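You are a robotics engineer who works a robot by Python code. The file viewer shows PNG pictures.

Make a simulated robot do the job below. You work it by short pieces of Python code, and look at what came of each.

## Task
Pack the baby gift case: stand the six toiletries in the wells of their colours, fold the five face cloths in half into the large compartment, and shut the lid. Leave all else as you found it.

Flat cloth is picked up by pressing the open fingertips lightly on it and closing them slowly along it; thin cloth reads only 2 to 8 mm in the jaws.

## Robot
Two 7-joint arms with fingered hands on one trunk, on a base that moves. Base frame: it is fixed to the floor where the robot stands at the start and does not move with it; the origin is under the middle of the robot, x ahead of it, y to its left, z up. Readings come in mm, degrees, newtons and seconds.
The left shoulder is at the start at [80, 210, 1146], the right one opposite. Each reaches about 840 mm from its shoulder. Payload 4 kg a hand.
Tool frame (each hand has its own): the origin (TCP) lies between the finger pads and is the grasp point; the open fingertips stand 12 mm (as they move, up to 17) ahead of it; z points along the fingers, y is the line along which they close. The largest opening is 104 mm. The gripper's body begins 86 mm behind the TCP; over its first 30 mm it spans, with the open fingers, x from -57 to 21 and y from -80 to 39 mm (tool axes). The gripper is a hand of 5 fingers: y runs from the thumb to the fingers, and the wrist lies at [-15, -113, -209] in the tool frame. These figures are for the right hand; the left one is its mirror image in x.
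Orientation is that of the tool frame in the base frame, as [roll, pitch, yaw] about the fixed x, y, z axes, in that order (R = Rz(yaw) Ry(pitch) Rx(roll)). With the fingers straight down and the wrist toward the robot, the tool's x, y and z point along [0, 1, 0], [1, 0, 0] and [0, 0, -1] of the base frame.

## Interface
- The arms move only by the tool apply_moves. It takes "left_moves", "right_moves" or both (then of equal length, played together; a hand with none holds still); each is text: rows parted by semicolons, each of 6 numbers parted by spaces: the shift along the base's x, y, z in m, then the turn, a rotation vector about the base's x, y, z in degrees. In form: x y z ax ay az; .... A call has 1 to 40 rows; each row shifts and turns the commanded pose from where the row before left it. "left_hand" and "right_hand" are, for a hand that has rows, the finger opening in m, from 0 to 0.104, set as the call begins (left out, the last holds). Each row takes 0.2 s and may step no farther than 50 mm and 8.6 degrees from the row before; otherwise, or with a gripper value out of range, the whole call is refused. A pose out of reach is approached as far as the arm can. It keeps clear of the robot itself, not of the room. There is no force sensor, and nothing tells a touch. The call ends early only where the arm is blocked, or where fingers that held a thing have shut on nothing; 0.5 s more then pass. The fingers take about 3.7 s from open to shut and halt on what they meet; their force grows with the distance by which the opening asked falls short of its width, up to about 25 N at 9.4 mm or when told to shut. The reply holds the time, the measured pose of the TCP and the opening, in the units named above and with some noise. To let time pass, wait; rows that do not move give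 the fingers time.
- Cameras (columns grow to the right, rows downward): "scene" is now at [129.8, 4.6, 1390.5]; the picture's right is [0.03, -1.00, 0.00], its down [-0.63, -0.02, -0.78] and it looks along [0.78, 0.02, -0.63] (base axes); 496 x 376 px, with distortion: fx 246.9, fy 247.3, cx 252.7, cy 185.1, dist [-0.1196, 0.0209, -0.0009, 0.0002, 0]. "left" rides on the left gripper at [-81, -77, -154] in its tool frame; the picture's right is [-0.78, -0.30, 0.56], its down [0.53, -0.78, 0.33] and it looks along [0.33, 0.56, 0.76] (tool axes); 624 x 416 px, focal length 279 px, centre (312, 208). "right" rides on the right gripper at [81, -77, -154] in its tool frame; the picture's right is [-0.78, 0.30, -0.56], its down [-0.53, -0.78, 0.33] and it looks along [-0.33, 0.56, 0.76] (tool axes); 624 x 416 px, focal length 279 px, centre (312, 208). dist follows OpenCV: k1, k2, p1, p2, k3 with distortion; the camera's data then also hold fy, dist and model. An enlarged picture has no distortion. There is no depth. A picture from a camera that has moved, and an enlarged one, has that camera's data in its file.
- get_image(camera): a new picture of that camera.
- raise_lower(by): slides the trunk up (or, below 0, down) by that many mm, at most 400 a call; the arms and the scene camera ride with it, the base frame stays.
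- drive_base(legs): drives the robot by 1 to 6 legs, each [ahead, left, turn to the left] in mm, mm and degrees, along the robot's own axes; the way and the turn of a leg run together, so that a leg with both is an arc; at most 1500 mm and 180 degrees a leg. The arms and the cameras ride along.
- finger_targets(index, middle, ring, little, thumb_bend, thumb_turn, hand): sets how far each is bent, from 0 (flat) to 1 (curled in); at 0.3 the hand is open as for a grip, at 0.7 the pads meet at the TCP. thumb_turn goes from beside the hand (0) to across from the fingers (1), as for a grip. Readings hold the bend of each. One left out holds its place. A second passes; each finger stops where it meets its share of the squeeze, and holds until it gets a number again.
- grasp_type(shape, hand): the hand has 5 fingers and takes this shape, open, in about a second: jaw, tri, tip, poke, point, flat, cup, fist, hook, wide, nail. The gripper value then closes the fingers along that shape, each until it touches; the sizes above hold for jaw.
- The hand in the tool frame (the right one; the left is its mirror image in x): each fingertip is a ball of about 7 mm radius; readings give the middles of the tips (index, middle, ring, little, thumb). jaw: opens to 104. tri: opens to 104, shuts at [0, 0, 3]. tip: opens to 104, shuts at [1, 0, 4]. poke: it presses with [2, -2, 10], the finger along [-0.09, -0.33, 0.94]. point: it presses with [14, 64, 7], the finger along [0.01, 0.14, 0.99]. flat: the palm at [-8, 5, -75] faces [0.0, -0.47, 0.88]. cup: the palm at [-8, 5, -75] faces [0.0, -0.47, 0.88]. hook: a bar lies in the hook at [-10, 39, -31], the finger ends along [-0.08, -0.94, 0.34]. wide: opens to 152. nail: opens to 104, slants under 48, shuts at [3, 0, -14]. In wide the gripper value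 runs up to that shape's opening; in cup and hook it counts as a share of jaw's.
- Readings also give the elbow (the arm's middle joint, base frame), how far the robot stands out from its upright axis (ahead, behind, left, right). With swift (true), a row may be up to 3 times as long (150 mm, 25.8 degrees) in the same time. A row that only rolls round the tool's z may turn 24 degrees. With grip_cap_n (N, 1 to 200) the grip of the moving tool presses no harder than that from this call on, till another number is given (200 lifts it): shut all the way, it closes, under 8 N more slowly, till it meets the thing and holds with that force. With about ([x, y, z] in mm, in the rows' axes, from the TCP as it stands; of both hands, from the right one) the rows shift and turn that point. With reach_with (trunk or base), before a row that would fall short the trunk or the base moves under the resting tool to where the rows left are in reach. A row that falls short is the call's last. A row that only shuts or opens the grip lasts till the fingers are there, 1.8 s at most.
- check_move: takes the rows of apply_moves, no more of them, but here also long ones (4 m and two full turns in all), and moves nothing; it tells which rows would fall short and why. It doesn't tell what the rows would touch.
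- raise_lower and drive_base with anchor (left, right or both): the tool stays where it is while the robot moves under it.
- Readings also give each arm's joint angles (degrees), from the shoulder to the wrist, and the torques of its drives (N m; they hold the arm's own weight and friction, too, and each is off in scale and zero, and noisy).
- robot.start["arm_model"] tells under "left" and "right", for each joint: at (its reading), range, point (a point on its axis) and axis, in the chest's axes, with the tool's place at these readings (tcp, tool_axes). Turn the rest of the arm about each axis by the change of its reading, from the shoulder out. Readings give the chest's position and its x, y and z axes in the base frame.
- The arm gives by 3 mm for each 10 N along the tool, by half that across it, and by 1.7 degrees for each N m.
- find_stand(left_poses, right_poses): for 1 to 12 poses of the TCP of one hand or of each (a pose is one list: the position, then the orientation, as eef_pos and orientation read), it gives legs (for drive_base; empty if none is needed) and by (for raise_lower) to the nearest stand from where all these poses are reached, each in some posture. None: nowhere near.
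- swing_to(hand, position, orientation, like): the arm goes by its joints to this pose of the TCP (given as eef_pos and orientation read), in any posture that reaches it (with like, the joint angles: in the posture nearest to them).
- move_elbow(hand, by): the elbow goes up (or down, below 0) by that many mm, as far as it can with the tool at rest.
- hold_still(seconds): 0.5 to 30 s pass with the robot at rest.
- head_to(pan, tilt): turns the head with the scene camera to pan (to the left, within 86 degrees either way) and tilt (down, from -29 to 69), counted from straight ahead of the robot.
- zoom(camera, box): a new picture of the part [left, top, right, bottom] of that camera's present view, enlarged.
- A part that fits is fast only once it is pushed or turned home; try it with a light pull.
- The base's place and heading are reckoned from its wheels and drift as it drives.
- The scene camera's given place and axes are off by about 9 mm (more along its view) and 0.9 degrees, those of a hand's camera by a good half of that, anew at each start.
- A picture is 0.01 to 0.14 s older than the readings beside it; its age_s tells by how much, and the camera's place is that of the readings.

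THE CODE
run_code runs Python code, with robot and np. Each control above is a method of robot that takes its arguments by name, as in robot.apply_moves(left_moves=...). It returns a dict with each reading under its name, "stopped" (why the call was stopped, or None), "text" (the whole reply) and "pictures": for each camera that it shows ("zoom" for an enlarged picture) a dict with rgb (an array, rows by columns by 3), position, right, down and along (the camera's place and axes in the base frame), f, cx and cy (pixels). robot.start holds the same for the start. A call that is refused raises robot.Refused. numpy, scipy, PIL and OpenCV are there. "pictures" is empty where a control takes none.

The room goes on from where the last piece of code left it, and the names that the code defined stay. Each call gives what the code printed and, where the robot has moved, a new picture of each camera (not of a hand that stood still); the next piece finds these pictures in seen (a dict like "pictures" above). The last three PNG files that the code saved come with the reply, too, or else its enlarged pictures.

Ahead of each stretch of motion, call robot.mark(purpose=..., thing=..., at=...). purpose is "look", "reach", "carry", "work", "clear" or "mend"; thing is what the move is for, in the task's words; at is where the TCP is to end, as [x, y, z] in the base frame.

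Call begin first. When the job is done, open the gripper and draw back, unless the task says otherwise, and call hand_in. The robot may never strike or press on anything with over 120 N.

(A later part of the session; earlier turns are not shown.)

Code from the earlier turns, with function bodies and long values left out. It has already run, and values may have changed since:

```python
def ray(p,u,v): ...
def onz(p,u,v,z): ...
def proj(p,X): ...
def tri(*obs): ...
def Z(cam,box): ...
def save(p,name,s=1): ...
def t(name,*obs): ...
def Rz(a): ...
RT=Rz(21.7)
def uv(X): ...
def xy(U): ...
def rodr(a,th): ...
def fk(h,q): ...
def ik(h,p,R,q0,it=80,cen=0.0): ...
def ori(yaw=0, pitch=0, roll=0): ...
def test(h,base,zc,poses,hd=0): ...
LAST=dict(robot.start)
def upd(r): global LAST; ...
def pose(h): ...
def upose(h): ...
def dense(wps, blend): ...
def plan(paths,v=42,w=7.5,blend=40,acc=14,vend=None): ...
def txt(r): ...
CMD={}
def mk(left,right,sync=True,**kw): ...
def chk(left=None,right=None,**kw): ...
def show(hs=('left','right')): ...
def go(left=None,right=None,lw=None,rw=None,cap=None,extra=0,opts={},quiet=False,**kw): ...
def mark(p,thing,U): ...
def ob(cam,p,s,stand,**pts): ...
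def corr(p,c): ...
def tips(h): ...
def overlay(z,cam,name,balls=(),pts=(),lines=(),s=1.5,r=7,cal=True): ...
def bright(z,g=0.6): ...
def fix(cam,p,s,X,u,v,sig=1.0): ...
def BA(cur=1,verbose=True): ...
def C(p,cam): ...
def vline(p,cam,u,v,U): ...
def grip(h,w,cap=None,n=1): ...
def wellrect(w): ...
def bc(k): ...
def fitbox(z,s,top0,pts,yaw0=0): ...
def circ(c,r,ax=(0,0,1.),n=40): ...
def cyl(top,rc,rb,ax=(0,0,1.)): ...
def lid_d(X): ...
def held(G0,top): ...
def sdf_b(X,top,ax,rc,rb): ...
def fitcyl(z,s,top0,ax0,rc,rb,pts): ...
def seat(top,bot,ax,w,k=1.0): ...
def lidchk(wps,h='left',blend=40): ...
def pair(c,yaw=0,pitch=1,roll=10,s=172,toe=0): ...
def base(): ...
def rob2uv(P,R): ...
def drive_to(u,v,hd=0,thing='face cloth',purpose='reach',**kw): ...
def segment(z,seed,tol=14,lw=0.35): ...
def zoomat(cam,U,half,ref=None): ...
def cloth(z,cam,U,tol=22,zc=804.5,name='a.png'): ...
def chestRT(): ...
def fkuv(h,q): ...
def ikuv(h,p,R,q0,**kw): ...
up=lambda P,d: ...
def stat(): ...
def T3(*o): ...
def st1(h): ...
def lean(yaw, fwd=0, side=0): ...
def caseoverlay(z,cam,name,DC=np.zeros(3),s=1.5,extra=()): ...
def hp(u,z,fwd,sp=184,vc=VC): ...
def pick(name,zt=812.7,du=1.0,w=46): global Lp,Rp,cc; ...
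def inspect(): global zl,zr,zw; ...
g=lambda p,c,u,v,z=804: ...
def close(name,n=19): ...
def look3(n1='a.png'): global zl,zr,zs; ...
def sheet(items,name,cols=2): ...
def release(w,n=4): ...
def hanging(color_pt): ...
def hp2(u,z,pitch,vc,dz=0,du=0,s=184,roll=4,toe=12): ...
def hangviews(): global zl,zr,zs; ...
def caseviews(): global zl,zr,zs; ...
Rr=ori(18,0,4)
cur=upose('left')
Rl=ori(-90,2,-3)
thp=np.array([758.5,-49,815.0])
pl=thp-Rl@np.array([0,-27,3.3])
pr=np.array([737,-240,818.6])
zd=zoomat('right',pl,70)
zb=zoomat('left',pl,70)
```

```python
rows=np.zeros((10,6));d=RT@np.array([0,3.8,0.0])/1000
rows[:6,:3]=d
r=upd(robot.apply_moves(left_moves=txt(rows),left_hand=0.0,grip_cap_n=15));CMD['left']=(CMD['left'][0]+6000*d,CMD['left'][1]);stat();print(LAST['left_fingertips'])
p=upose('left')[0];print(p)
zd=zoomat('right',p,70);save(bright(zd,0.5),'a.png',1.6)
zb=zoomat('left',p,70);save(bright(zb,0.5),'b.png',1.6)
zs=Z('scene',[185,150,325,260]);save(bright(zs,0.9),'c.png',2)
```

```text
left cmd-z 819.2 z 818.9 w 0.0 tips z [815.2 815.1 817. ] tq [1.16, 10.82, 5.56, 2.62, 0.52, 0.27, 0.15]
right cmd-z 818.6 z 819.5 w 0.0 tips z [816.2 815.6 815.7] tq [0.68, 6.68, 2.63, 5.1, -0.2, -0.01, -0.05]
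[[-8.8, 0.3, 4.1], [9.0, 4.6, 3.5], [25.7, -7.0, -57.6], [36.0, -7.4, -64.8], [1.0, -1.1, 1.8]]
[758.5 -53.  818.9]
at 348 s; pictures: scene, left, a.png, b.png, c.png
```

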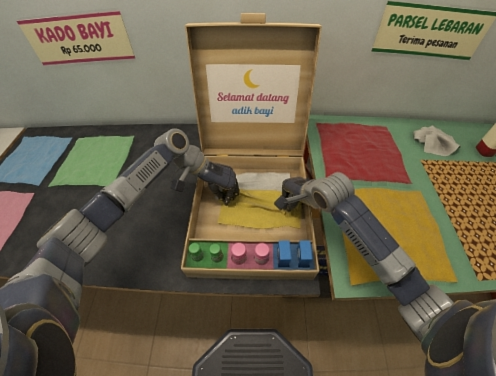

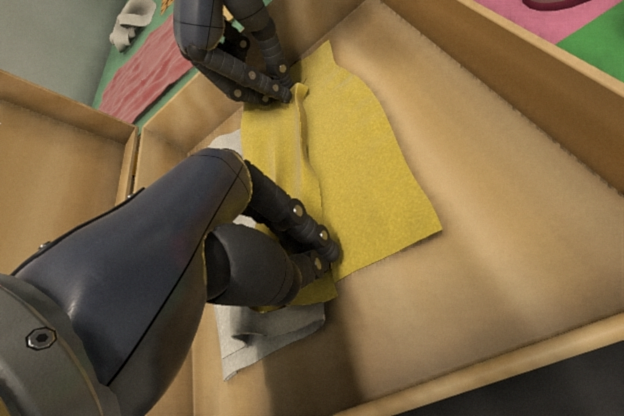

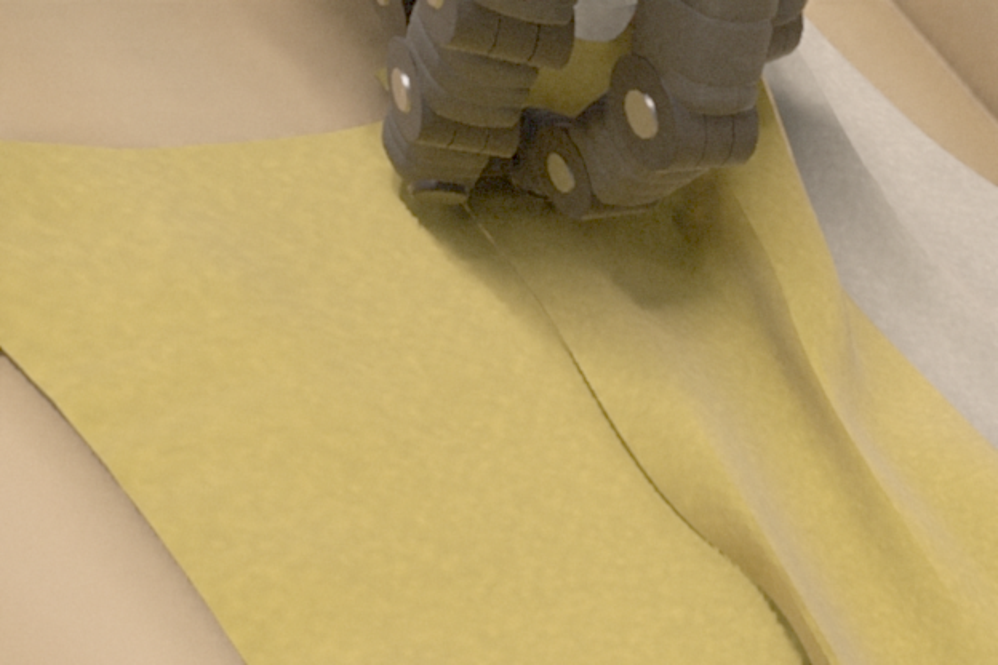

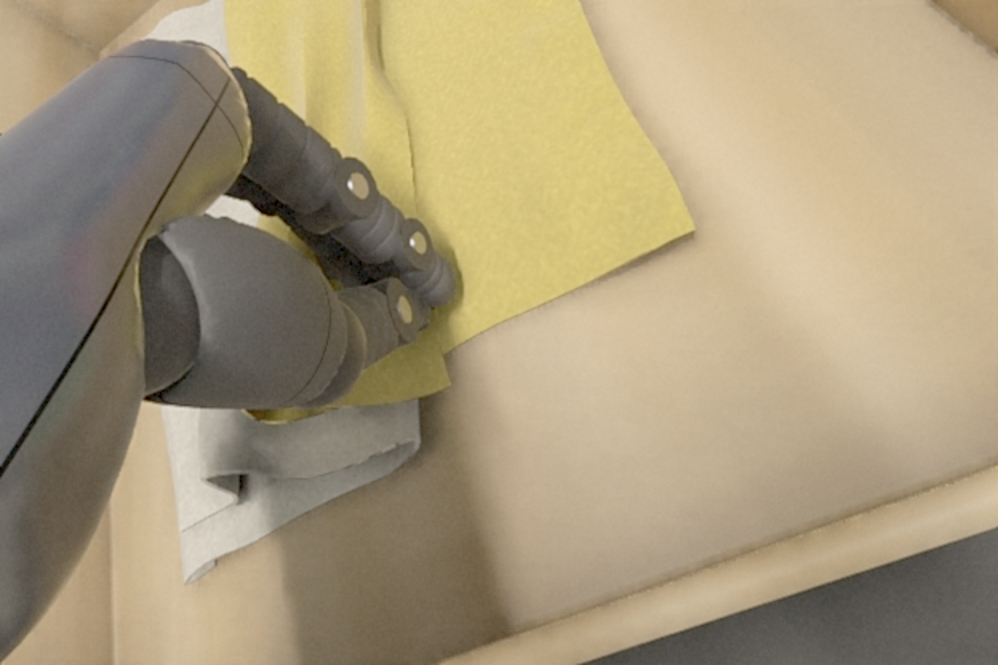

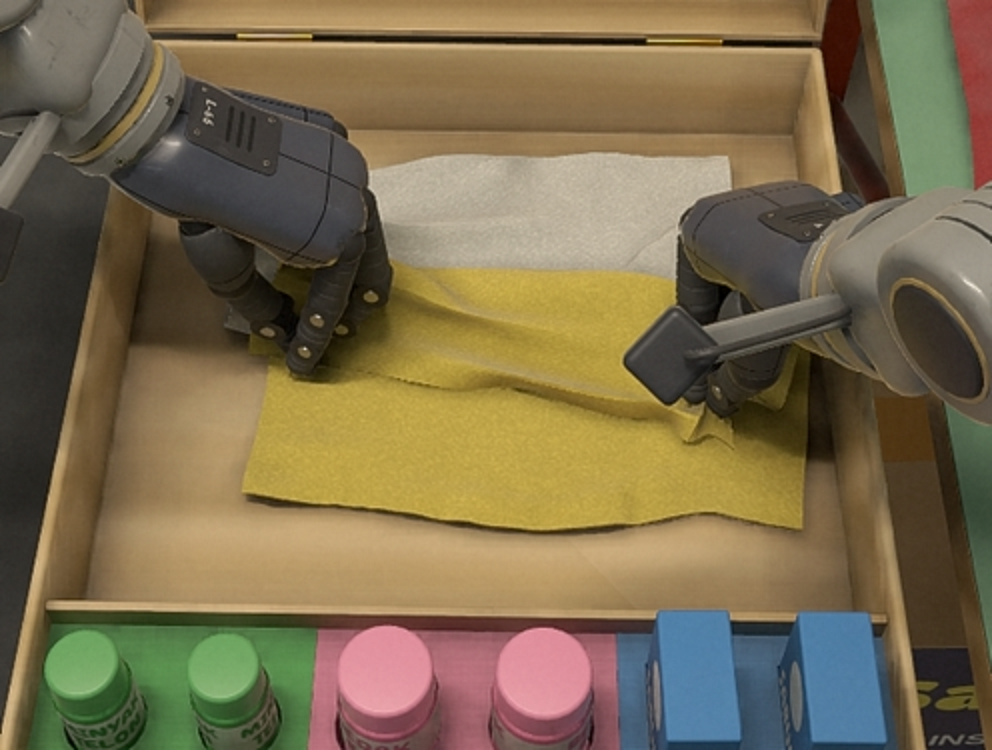

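```python
p=upose('left')[0]
go(left=[(p+[-4,-4,16],Rl)],v=5,quiet=True)
zd=zoomat('right',p,70);save(bright(zd,0.5),'a.png',1.6)
zb=zoomat('left',p,70);save(bright(zb,0.5),'b.png',1.6)
zs=Z('scene',[185,150,325,260]);save(bright(zs,0.9),'c.png',2)
```

```text
at 349 s; pictures: scene, left, a.png, b.png, c.png
```

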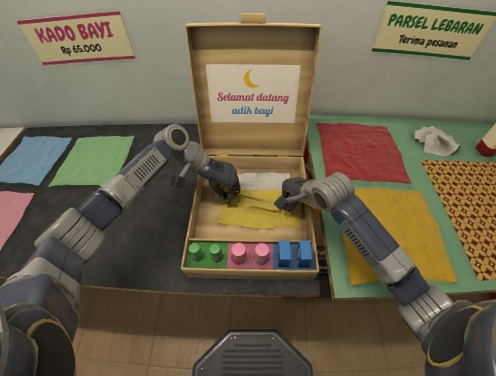

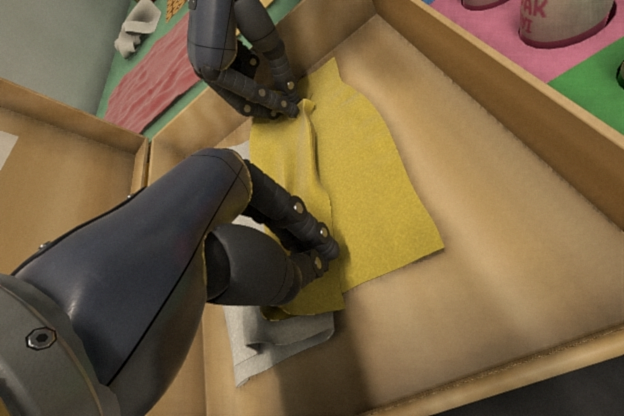

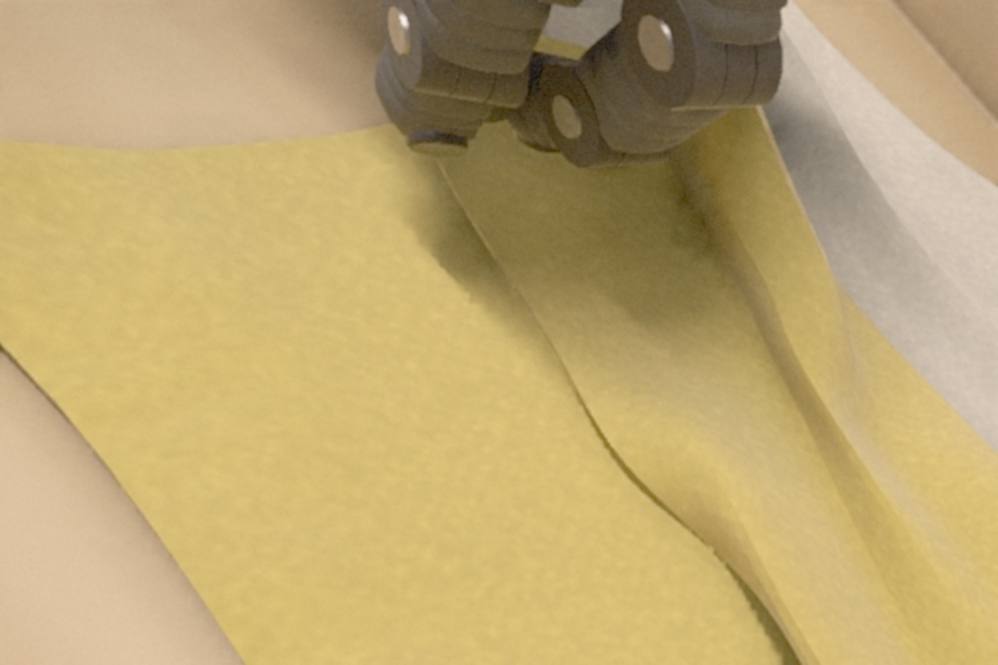

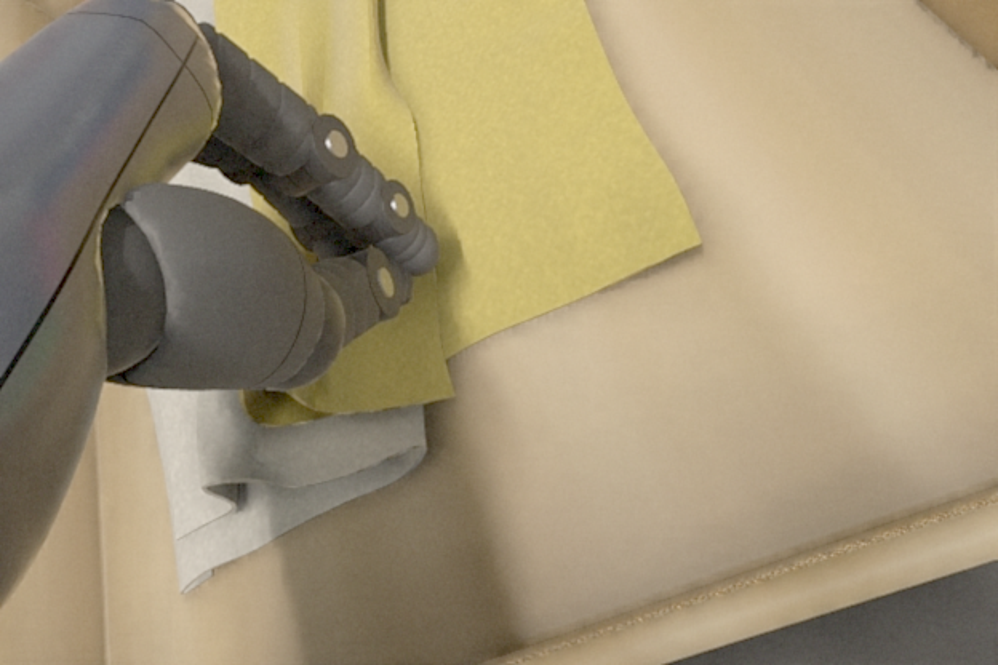

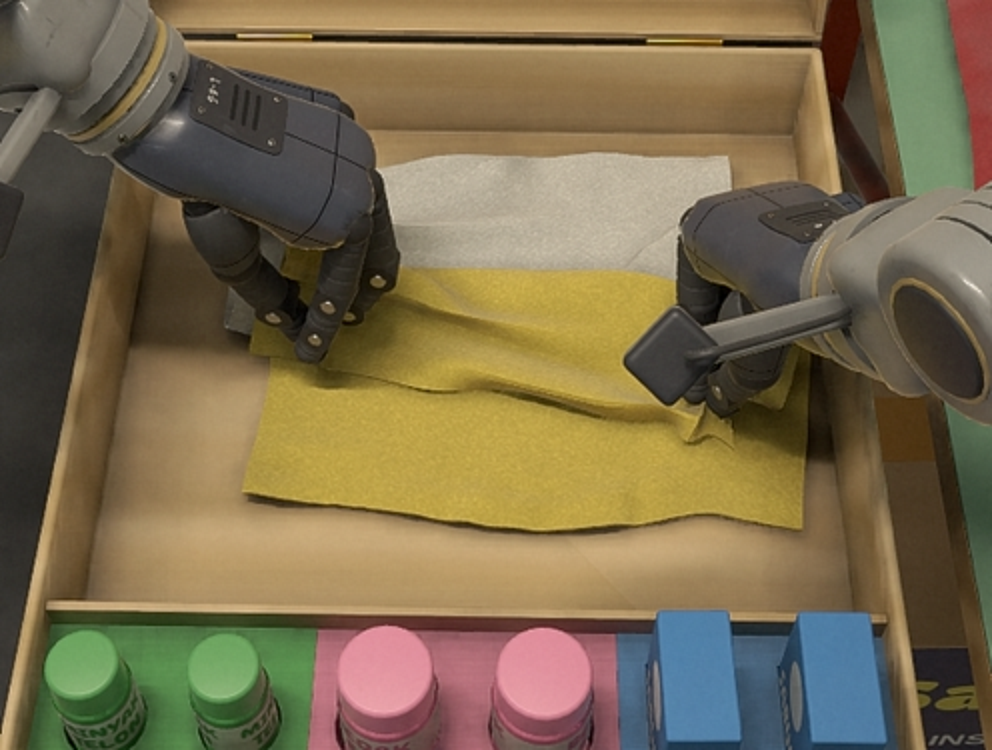

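```python
f=lambda px,py,z:uv(onz(C(zb,'left'),px/1.6,py/1.6,z)).round(1)
print('top corner',f(454,398,810),T3((zb,'left',1.6,454,398),(zs,'scene',2,250,354)))
print('top side',f(340,412,812),'top edge',f(443,350,810),f(425,200,810))
print('lower side',f(447,358,807),f(570,305,807),f(702,245,807))
print('white near',f(424,408,808),f(427,450,808))
for px,py,z in [(245,493,807),(803,528,807),(550,530,807),(735,447,809),(697,445,812),(783,408,810),(795,360,812),(640,270,815),(450,268,815)]:print((px,py),uv(onz(C(zs,'scene'),px/2,py/2,z)).round(0))
```

```text
top corner [756.8 -27.  810. ] (array([758.5, -28.2, 805.9]), [0.0, 0.0])
top side [790.7 -36.9 812. ] top edge [755.1 -39.9 810. ] [743.8 -84.2 810. ]
lower side [756.  -38.5 807. ] [718.4 -36.2 807. ] [682.7 -34.7 807. ]
white near [767.  -28.7 808. ] [770.  -18.5 808. ]
(245, 493) [686. -33. 807.]
(803, 528) [ 672. -273.  807.]
(550, 530) [ 670. -165.  807.]
(735, 447) [ 710. -247.  809.]
(697, 445) [ 709. -230.  812.]
(783, 408) [ 730. -270.  810.]
(795, 360) [ 754. -277.  812.]
(640, 270) [ 802. -209.  815.]
(450, 268) [ 802. -119.  815.]
at 349 s; pictures: none, as the robot has not moved
```

```python
Rl=ori(-14,9,-2);tht=np.array([0,-56,2.3])
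TH=lambda u,v,z:(np.array([u,v,z],float)-Rl@tht,Rl)
cur=upose('left');cr=upose('right');pr=np.array([722,-222,818.7]);Rr=ori(20,0,4)
W=[(cur[0]+[8,0,22],ori(-65,3,-2)),(TH(764,-35,850)[0]+[-8,0,0],ori(-25,8,-2)),TH(764,-35,832)]
WR=[(cr[0]+[0,0,8],Rr),(pr+[0,0,8],Rr),(pr+[0,0,3],Rr)]
print(lidchk(W,'left'),W[-1][0],W[-1][0]+Rl@[-81,-77,-154],pr+Rr@[81,-77,-154],TH(692,-20,813)[0]+Rl@[-81,-77,-154])
mark('mend','yellow face cloth (draw the top corner into place)',TH(764,-35,814)[0])
go(left=W,right=WR,lw=96,cap=200,v=10,extra=3,quiet=True);print(LAST['left_width'],LAST['left_fingertips'])
zd=zoomat('right',np.array([762,-35,812]),60);save(bright(zd,0.5),'a.png',1.6)
zb=zoomat('left',np.array([762,-35,812]),60);save(bright(zb,0.5),'b.png',1.6)
```

```text
lid clearance 43 at [817.4 -47.9 843. ]
42.535911519419436 [817.4 -47.9 843. ] [701.8 -97.5 985.8] [ 625.7 -182.5  978. ] [629.8 -82.5 966.8]
94.8 [[-9.2, 54.7, 3.6], [9.6, 54.6, 4.1], [24.8, -7.0, -54.8], [37.2, -7.7, -62.4], [-0.4, -55.4, 2.5]]
at 352 s; pictures: scene, right, left, a.png, b.png
```

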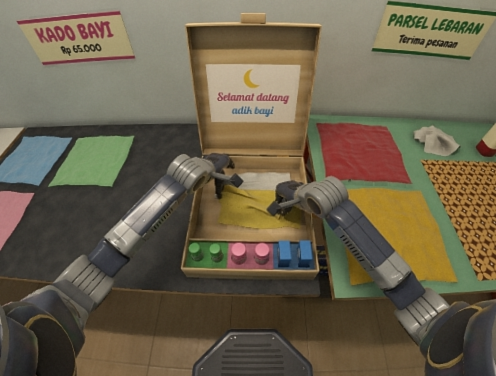

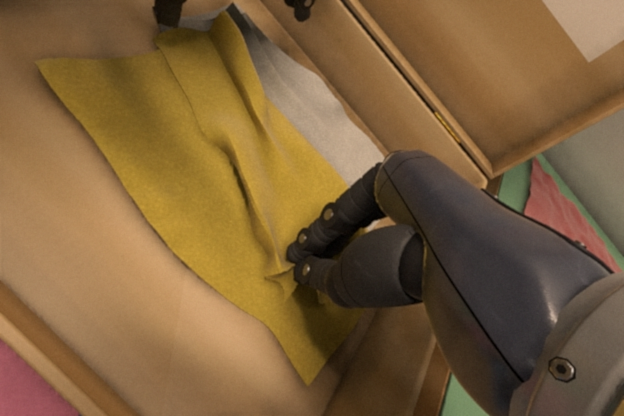

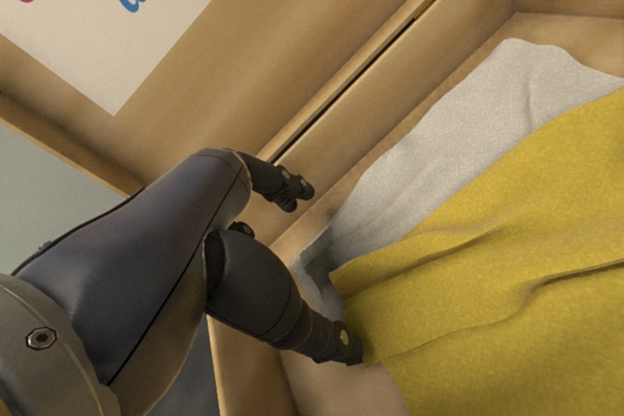

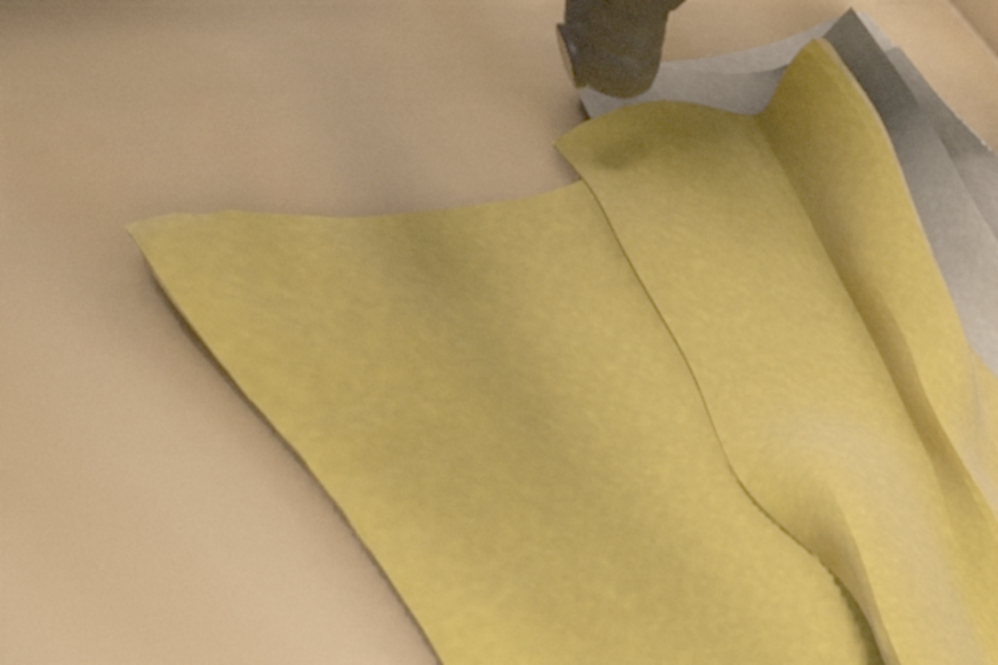

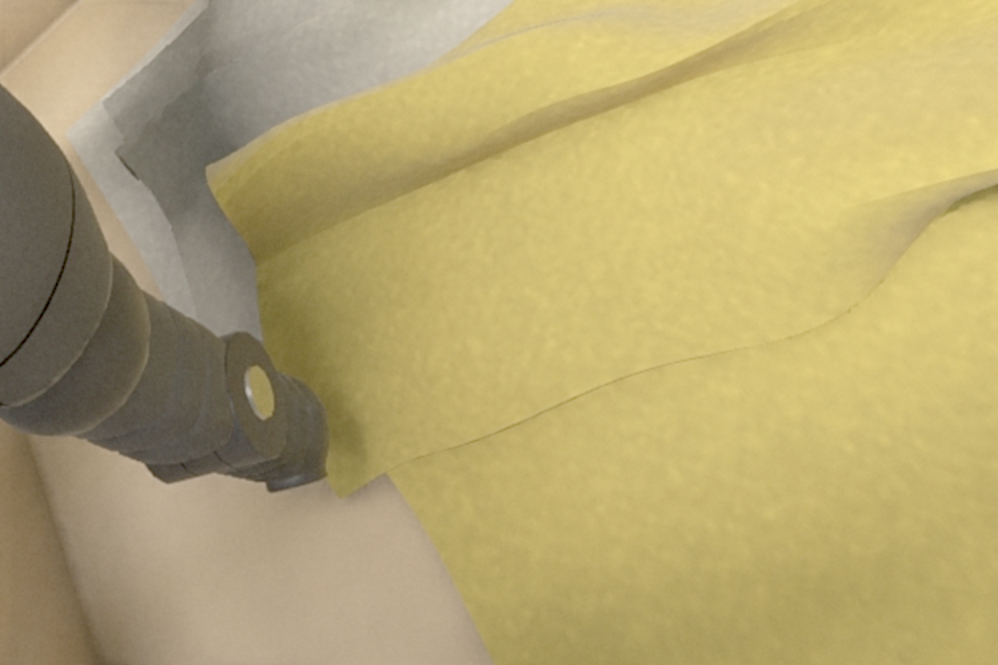

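```python
print(T3((zb,'left',1.6,343,497),(zd,'right',1.6,553,145)),T3((zb,'left',1.6,386,473),(zd,'right',1.6,582,180)),uv(tips('left')[4]))
go(left=[TH(763,-34,814.0)],right=[(pr,Rr)],v=6,vend=3,quiet=True);stat()
go(left=[TH(754,-23,813.0),TH(735,-21,812.8)],v=5,vend=3,quiet=True,sync=False);stat()
zd=zoomat('right',np.array([742,-35,812]),70);save(bright(zd,0.5),'a.png',1.6)
zs=Z('scene',[185,150,325,260]);save(bright(zs,0.9),'b.png',2)
```

```text
(array([758.6, -27.8, 804.5]), [0.5, 0.5]) (array([757.1, -37.3, 805.6]), [0.3, 0.3]) [764.1 -35.2 831.7]
left cmd-z 825.0 z 826.0 w 94.8 tips z [831.4 830.2 814.8] tq [0.04, 8.11, 4.92, 3.15, -0.15, 0.77, 0.02]
right cmd-z 818.7 z 819.5 w 0.0 tips z [815.8 815.7 815.6] tq [0.19, 6.9, 2.97, 4.86, -0.3, 0.24, -0.04]
left cmd-z 823.8 z 824.7 w 91.4 tips z [830.  828.8 813.8] tq [0.16, 6.91, 4.48, 3.32, -0.12, 0.71, 0.09]
right cmd-z 818.7 z 819.4 w 0.0 tips z [815.7 815.6 815.5] tq [0.55, 6.76, 2.91, 5.19, -0.28, 0.12, -0.05]
at 355 s; pictures: scene, left, a.png, b.png
```

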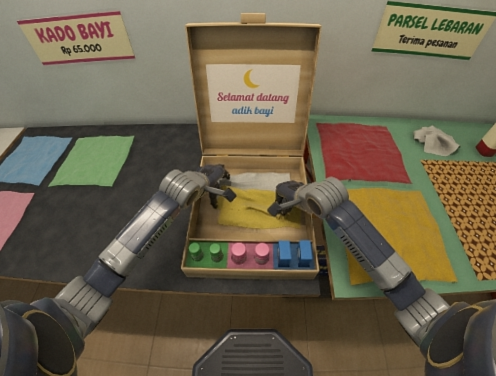

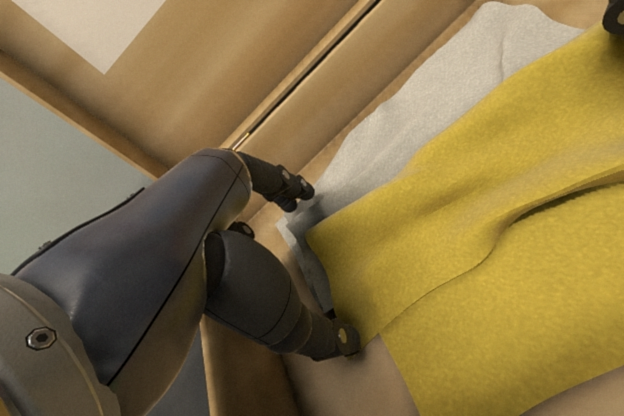

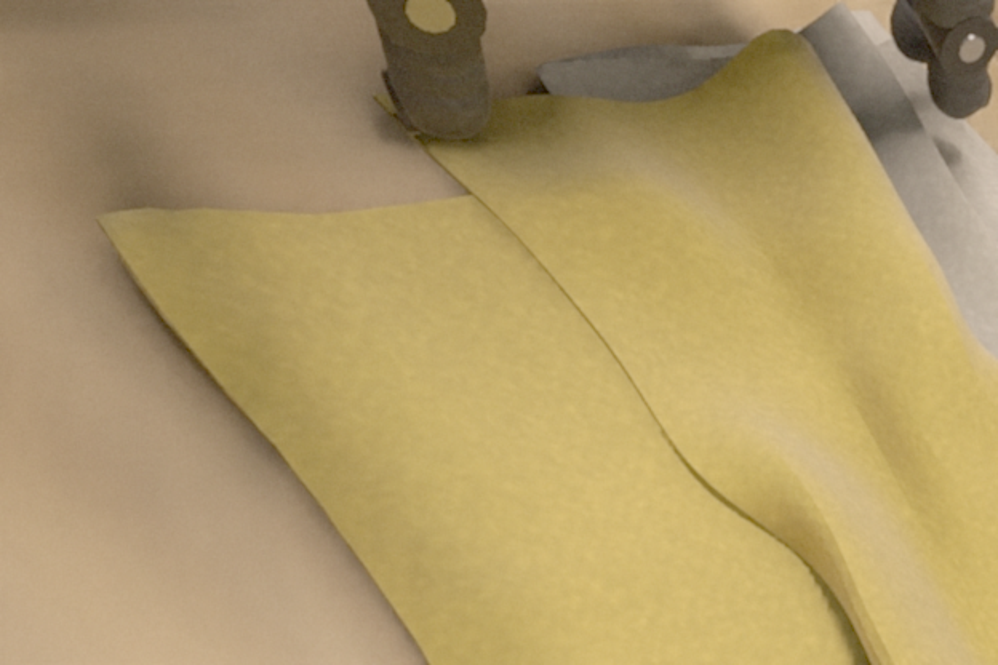

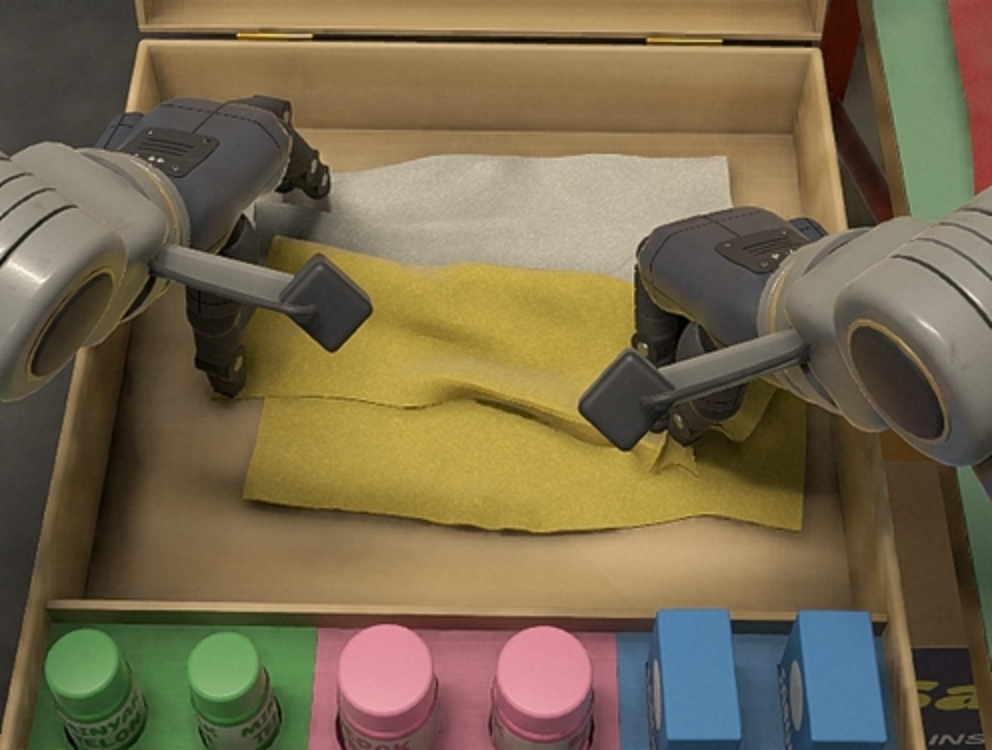

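```python
go(left=[TH(686,-24,812.8)],v=8,vend=3,quiet=True,sync=False)
pr2=np.array([699,-246,826.]);Rr=ori(16,0,4)
go(left=[TH(686,-24,826),TH(686,-26,840),TH(686,-28,850)],right=[(pr+[0,0,2],Rr),(pr+[-3,-3,9],Rr),(pr2,Rr)],v=8,vend=3,quiet=True);stat()
zd=zoomat('right',np.array([700,-250,812]),70);save(bright(zd,0.5),'a.png',1.6)
zb=zoomat('left',np.array([700,-240,812]),70);save(bright(zb,0.5),'b.png',1.6)
zs=Z('scene',[185,150,325,260]);save(bright(zs,0.9),'c.png',2)
```

```text
left cmd-z 861.0 z 860.5 w 96.1 tips z [865.9 864.7 849.4] tq [0.53, 5.09, 4.24, 3.84, -0.33, 1.2, 0.09]
right cmd-z 826.0 z 825.3 w 0.0 tips z [823.4 820.6 821. ] tq [0.42, 6.06, 3.46, 5.53, -0.34, 0.01, 0.07]
at 362 s; pictures: scene, right, left, a.png, b.png, c.png
```

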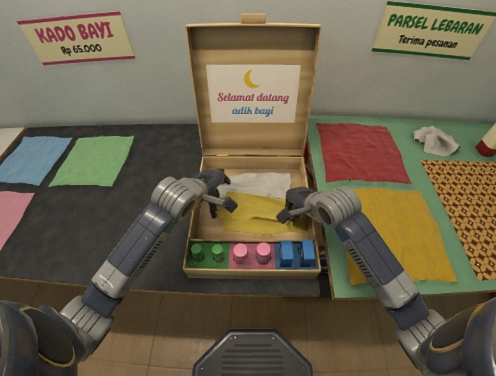

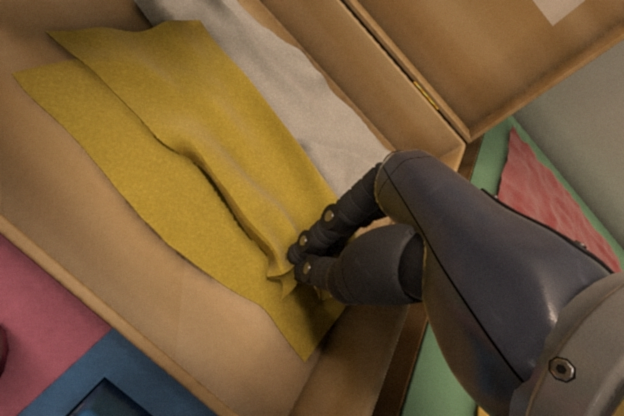

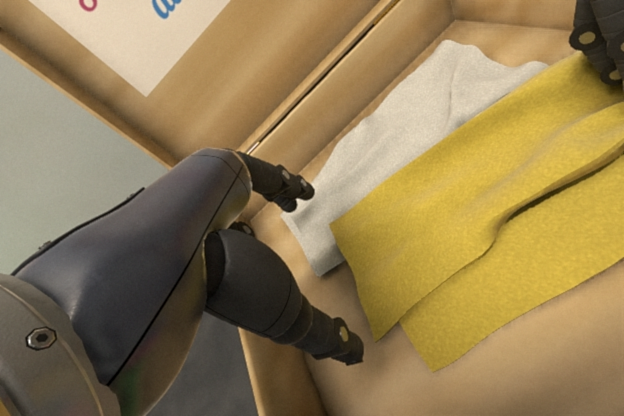

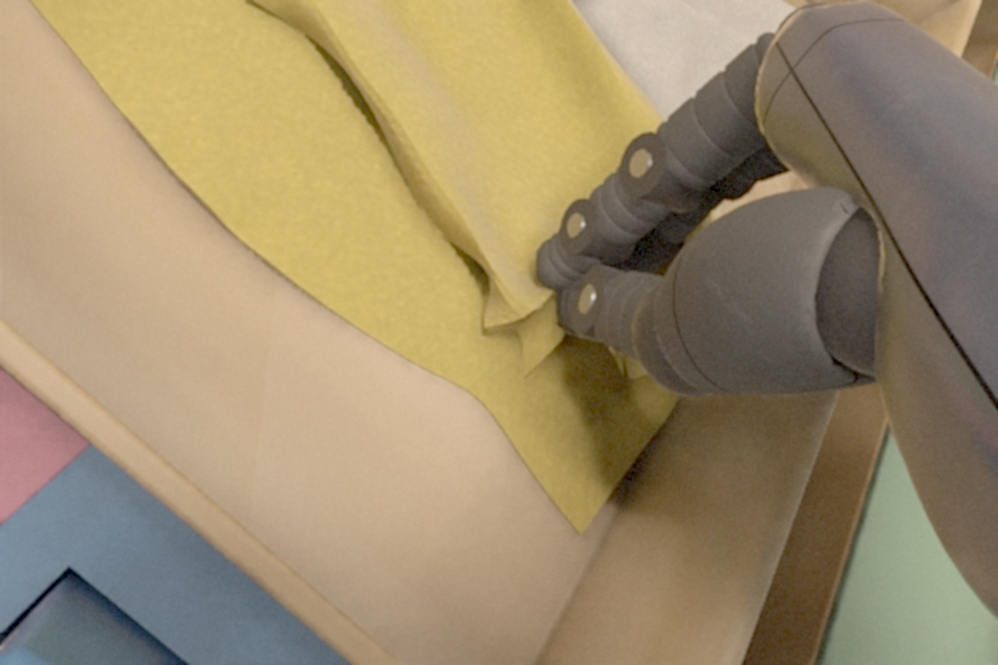

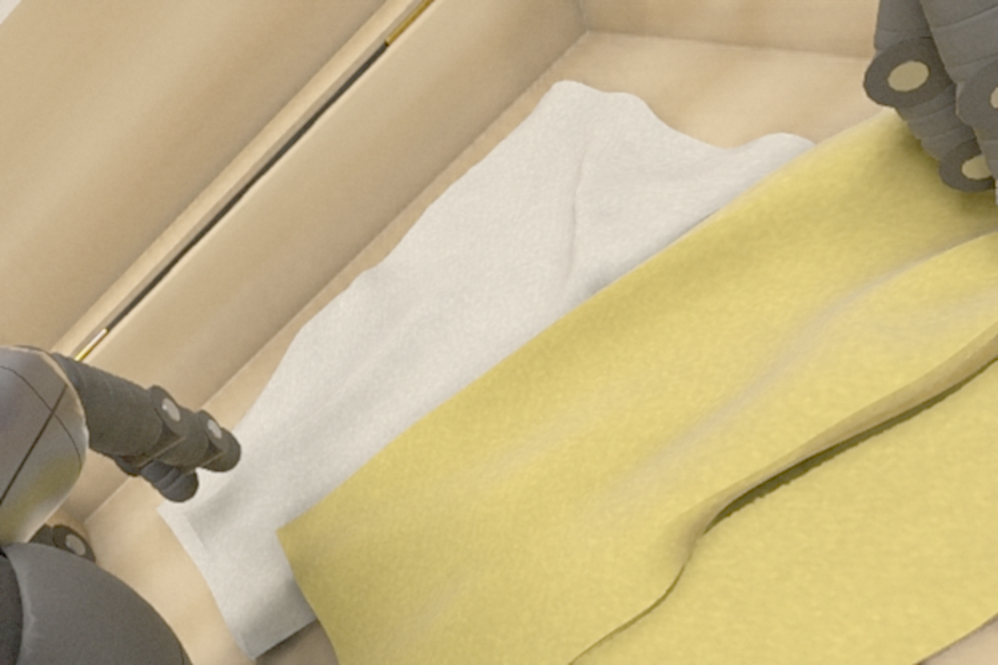

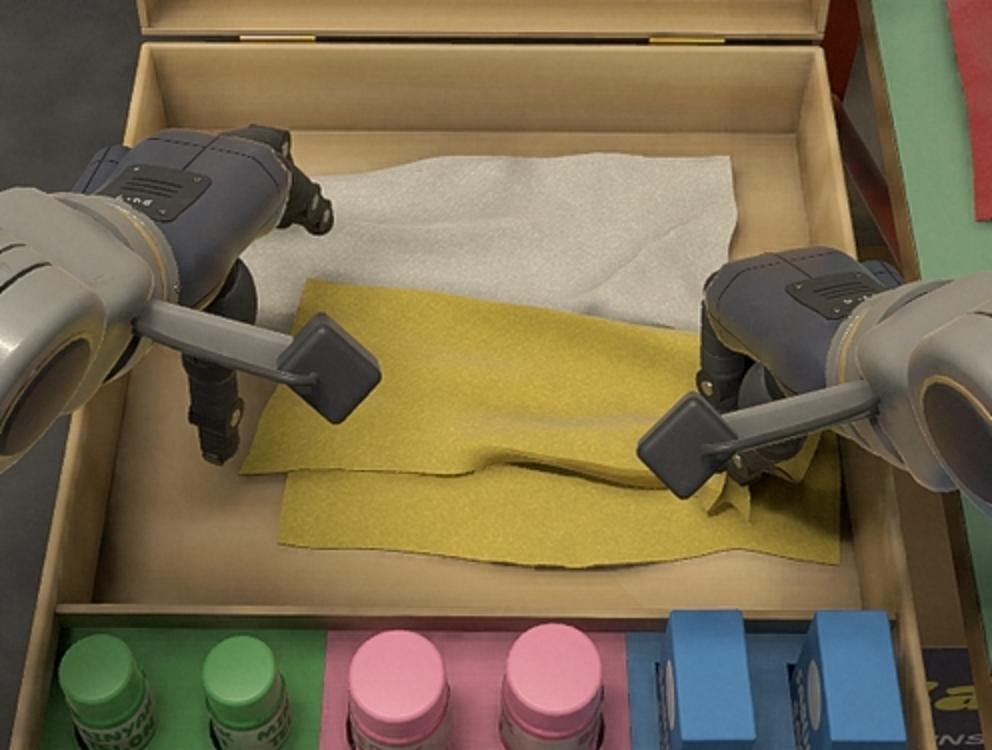

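```python
pr3=np.array([712,-224,856.])
go(right=[(pr2+[2,6,14],Rr),(pr3,Rr)],v=8,quiet=True);stat();print(LAST['right_fingertips'])
zd=zoomat('right',np.array([705,-235,830]),70);save(bright(zd,0.5),'a.png',1.6)
zb=zoomat('left',np.array([715,-215,835]),70);save(bright(zb,0.5),'b.png',1.6)
zs=Z('scene',[185,150,325,260]);save(bright(zs,0.9),'c.png',2)
```

```text
left cmd-z 861.0 z 860.3 w 96.1 tips z [865.7 864.5 849.2] tq [0.52, 4.75, 4.42, 3.86, -0.28, 1.11, 0.07]
right cmd-z 856.0 z 856.0 w 0.0 tips z [853.8 850.4 851.5] tq [0.81, 6.31, 3.17, 5.86, -0.29, 0.5, 0.0]
[[10.6, -2.2, 3.0], [-13.6, 2.4, 4.6], [-25.6, -3.8, -64.2], [-36.4, -6.2, -69.8], [-3.6, -6.2, 4.3]]
at 367 s; pictures: scene, right, a.png, b.png, c.png
```

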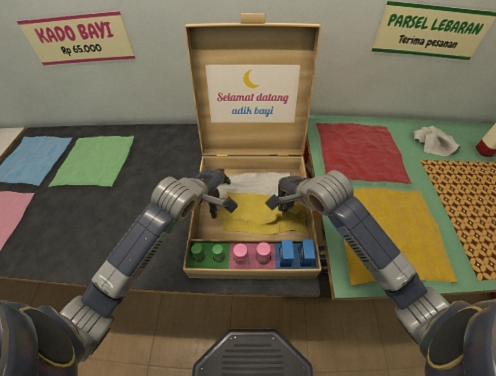

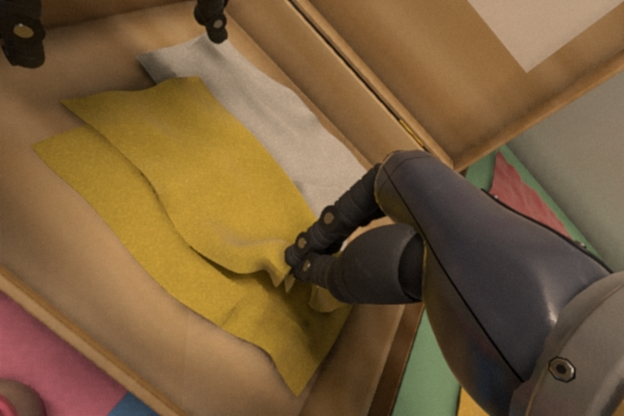

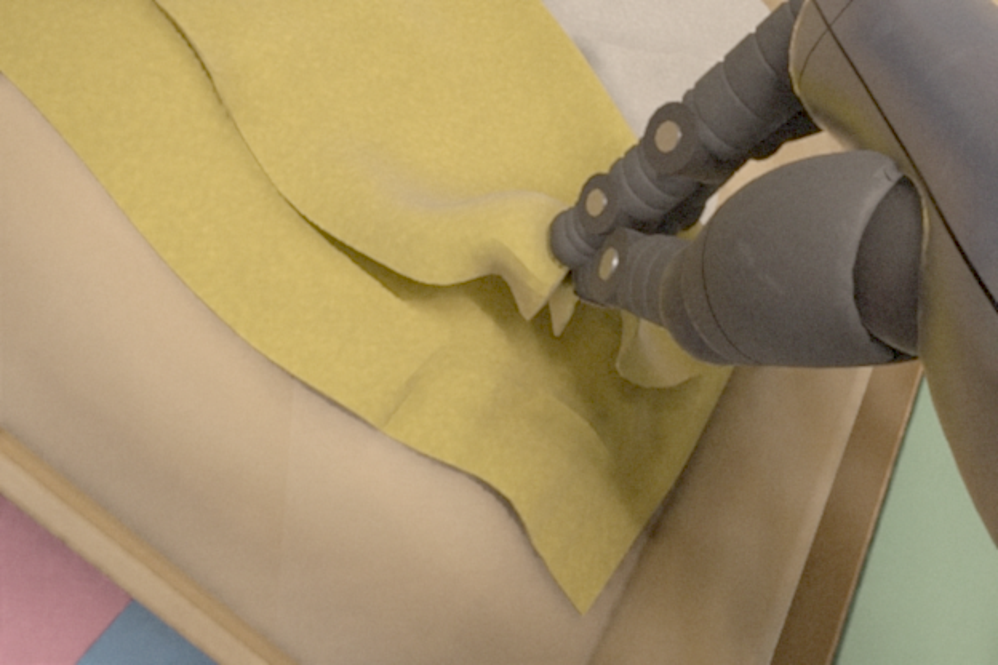

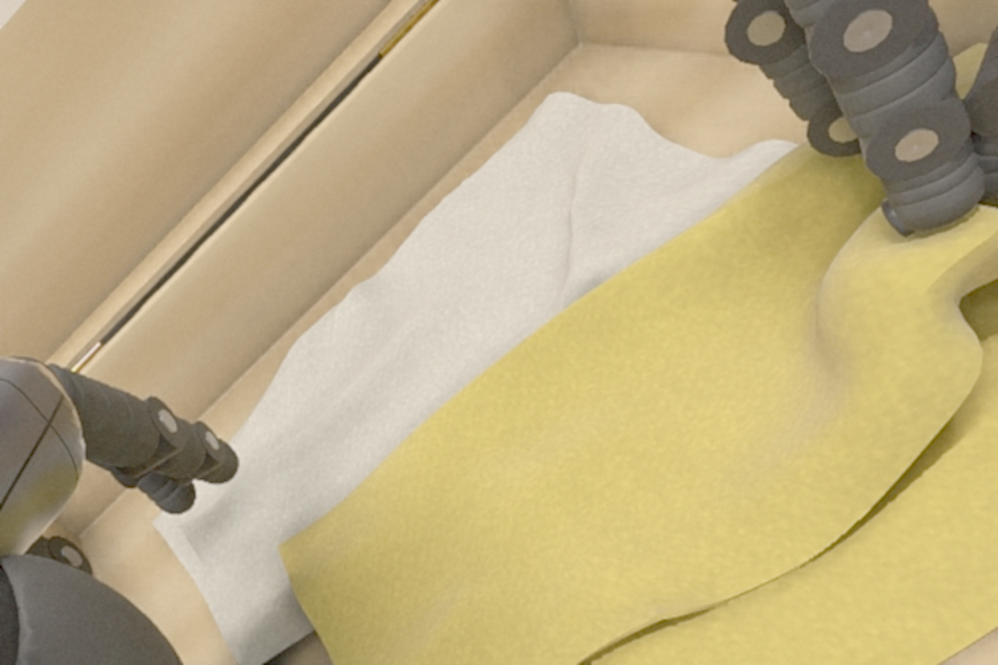

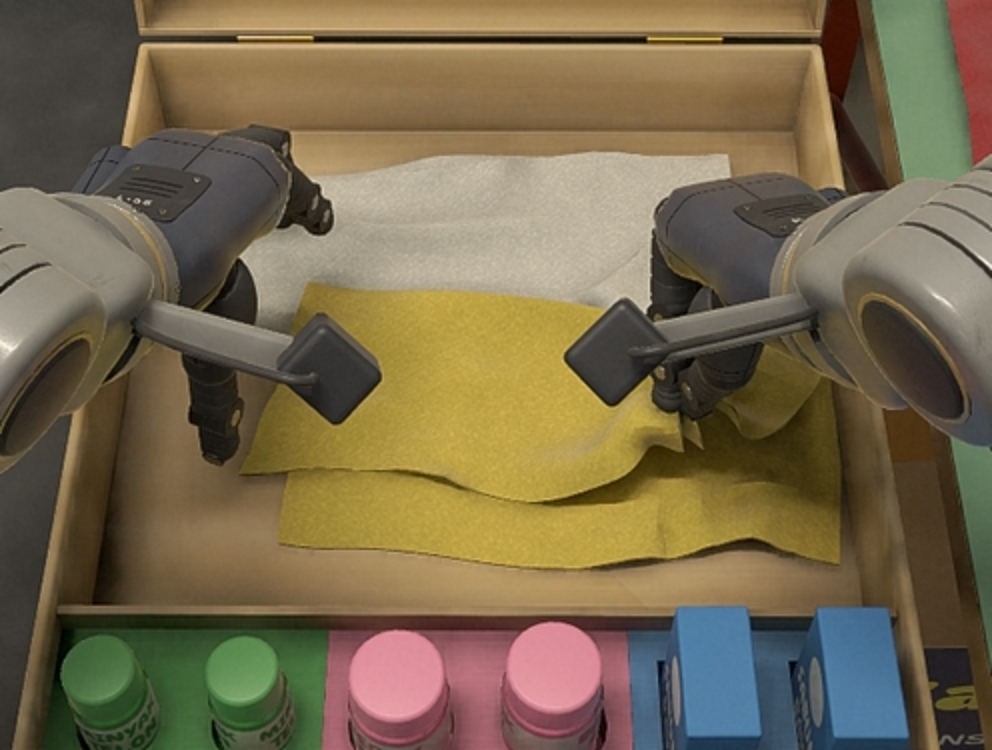

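```python
zq=Z('scene',[170,225,340,300]);caseoverlay(bright(zq,0.9),'scene','a.png',s=2)
zq2=Z('scene',[170,5,340,170]);caseoverlay(bright(zq2,0.9),'scene','b.png',s=2)
print(LAST['t'],LAST['text'][:1500])
```

```text
366.8 t: 366.8
left_eef_pos: [702.1, 235.1, 860.3]
left_orientation: [170.9, 2.1, 97.7]
left_width: 96.1
left_shape: tri
left_bend: [0.33, 0.33, 0.95, 0.96, 0.33, 0.98]
left_fingertips: [[-9.2, 54.7, 3.6], [9.6, 54.6, 4.1], [24.8, -7.0, -54.8], [37.2, -7.7, -62.4], [-0.4, -54.6, 2.5]]
left_joint angles: [48.0, 26.9, -76.5, 101.9, 12.4, -62.8, 22.8]
left_joint torques: [0.52, 4.75, 4.42, 3.86, -0.28, 1.11, 0.07]
left_elbow: [280.0, 308.0, 946.0]
right_eef_pos: [744.7, 55.2, 856.0]
right_orientation: [180.0, -4.1, 127.6]
right_width: 0.0
right_shape: tri
right_bend: [0.71, 0.71, 1.0, 1.0, 0.7, 1.0]
right_fingertips: [[10.6, -2.2, 3.0], [-13.6, 2.4, 4.6], [-25.6, -3.8, -64.2], [-36.4, -6.2, -69.8], [-3.6, -6.2, 4.3]]
right_joint angles: [46.5, 30.5, -76.2, 103.0, 19.8, -72.6, 24.7]
right_joint torques: [0.81, 6.31, 3.17, 5.86, -0.29, 0.5, 0.0]
right_elbow: [544.0, -288.0, 955.0]
right joints allow a turn about the tool's z of: [70.0, -190.0]
trunk travel left (down, up): [-590.0, 250.0]
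robot x, y, heading: [263.7, -51.4, 22.7]
stands out: [590.0, 270.0, 390.0, 400.0]
chest position: [264.3, -46.4, 1215.5]
chest axes: [[0.9229, 0.385, -0.0023], [-0.385, 0.9229, 0.0], [0.0021, 0.0009, 1.0]]
head pan, tilt: [0.0, 52.0]
at 367 s; pictures: a.png, b.png
```

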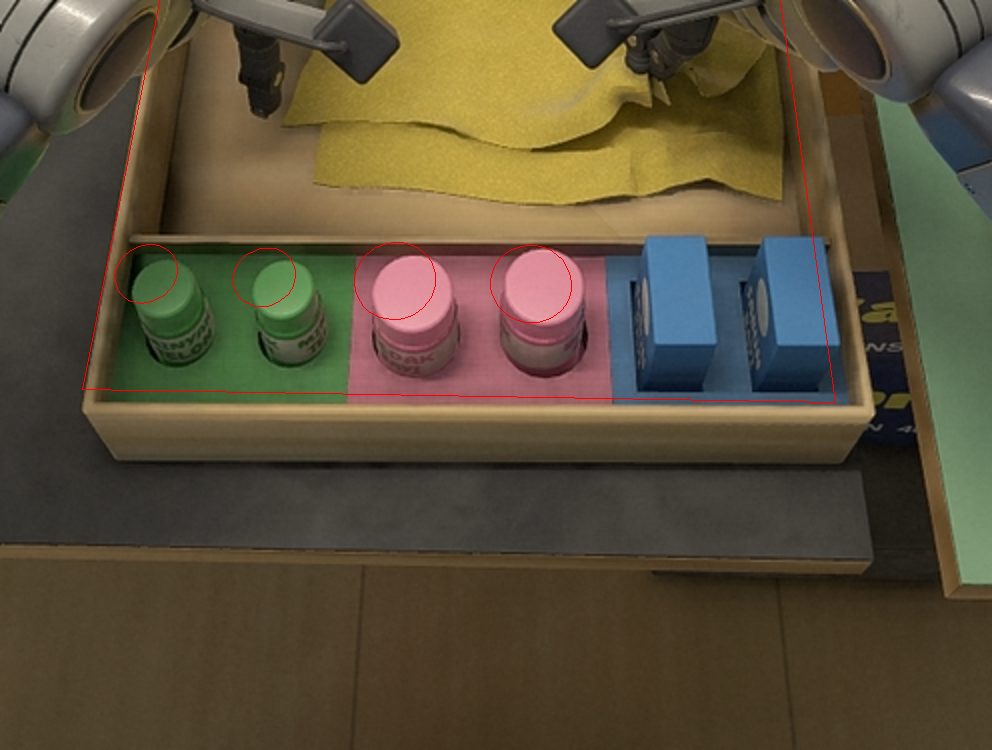

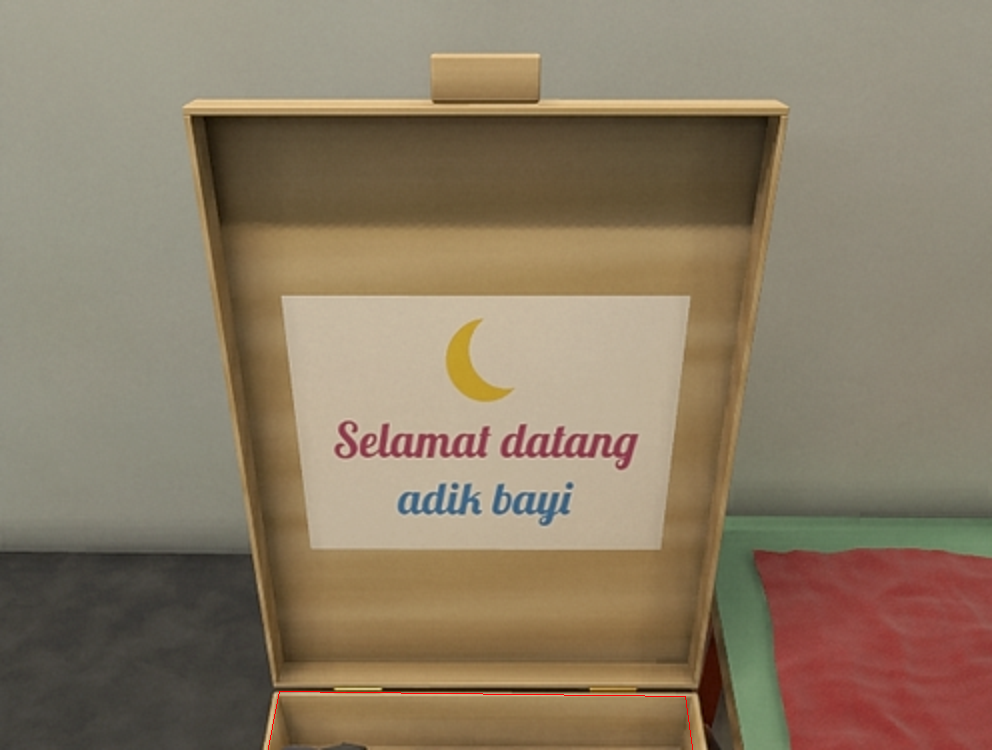

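```python
U=np.array([730,-50,812])
zd=zoomat('right',U,85);save(bright(zd,0.55),'a.png',1.6)
zb=zoomat('left',U,85);save(bright(zb,0.55),'b.png',1.6)
```

```text
at 367 s; pictures: a.png, b.png
```

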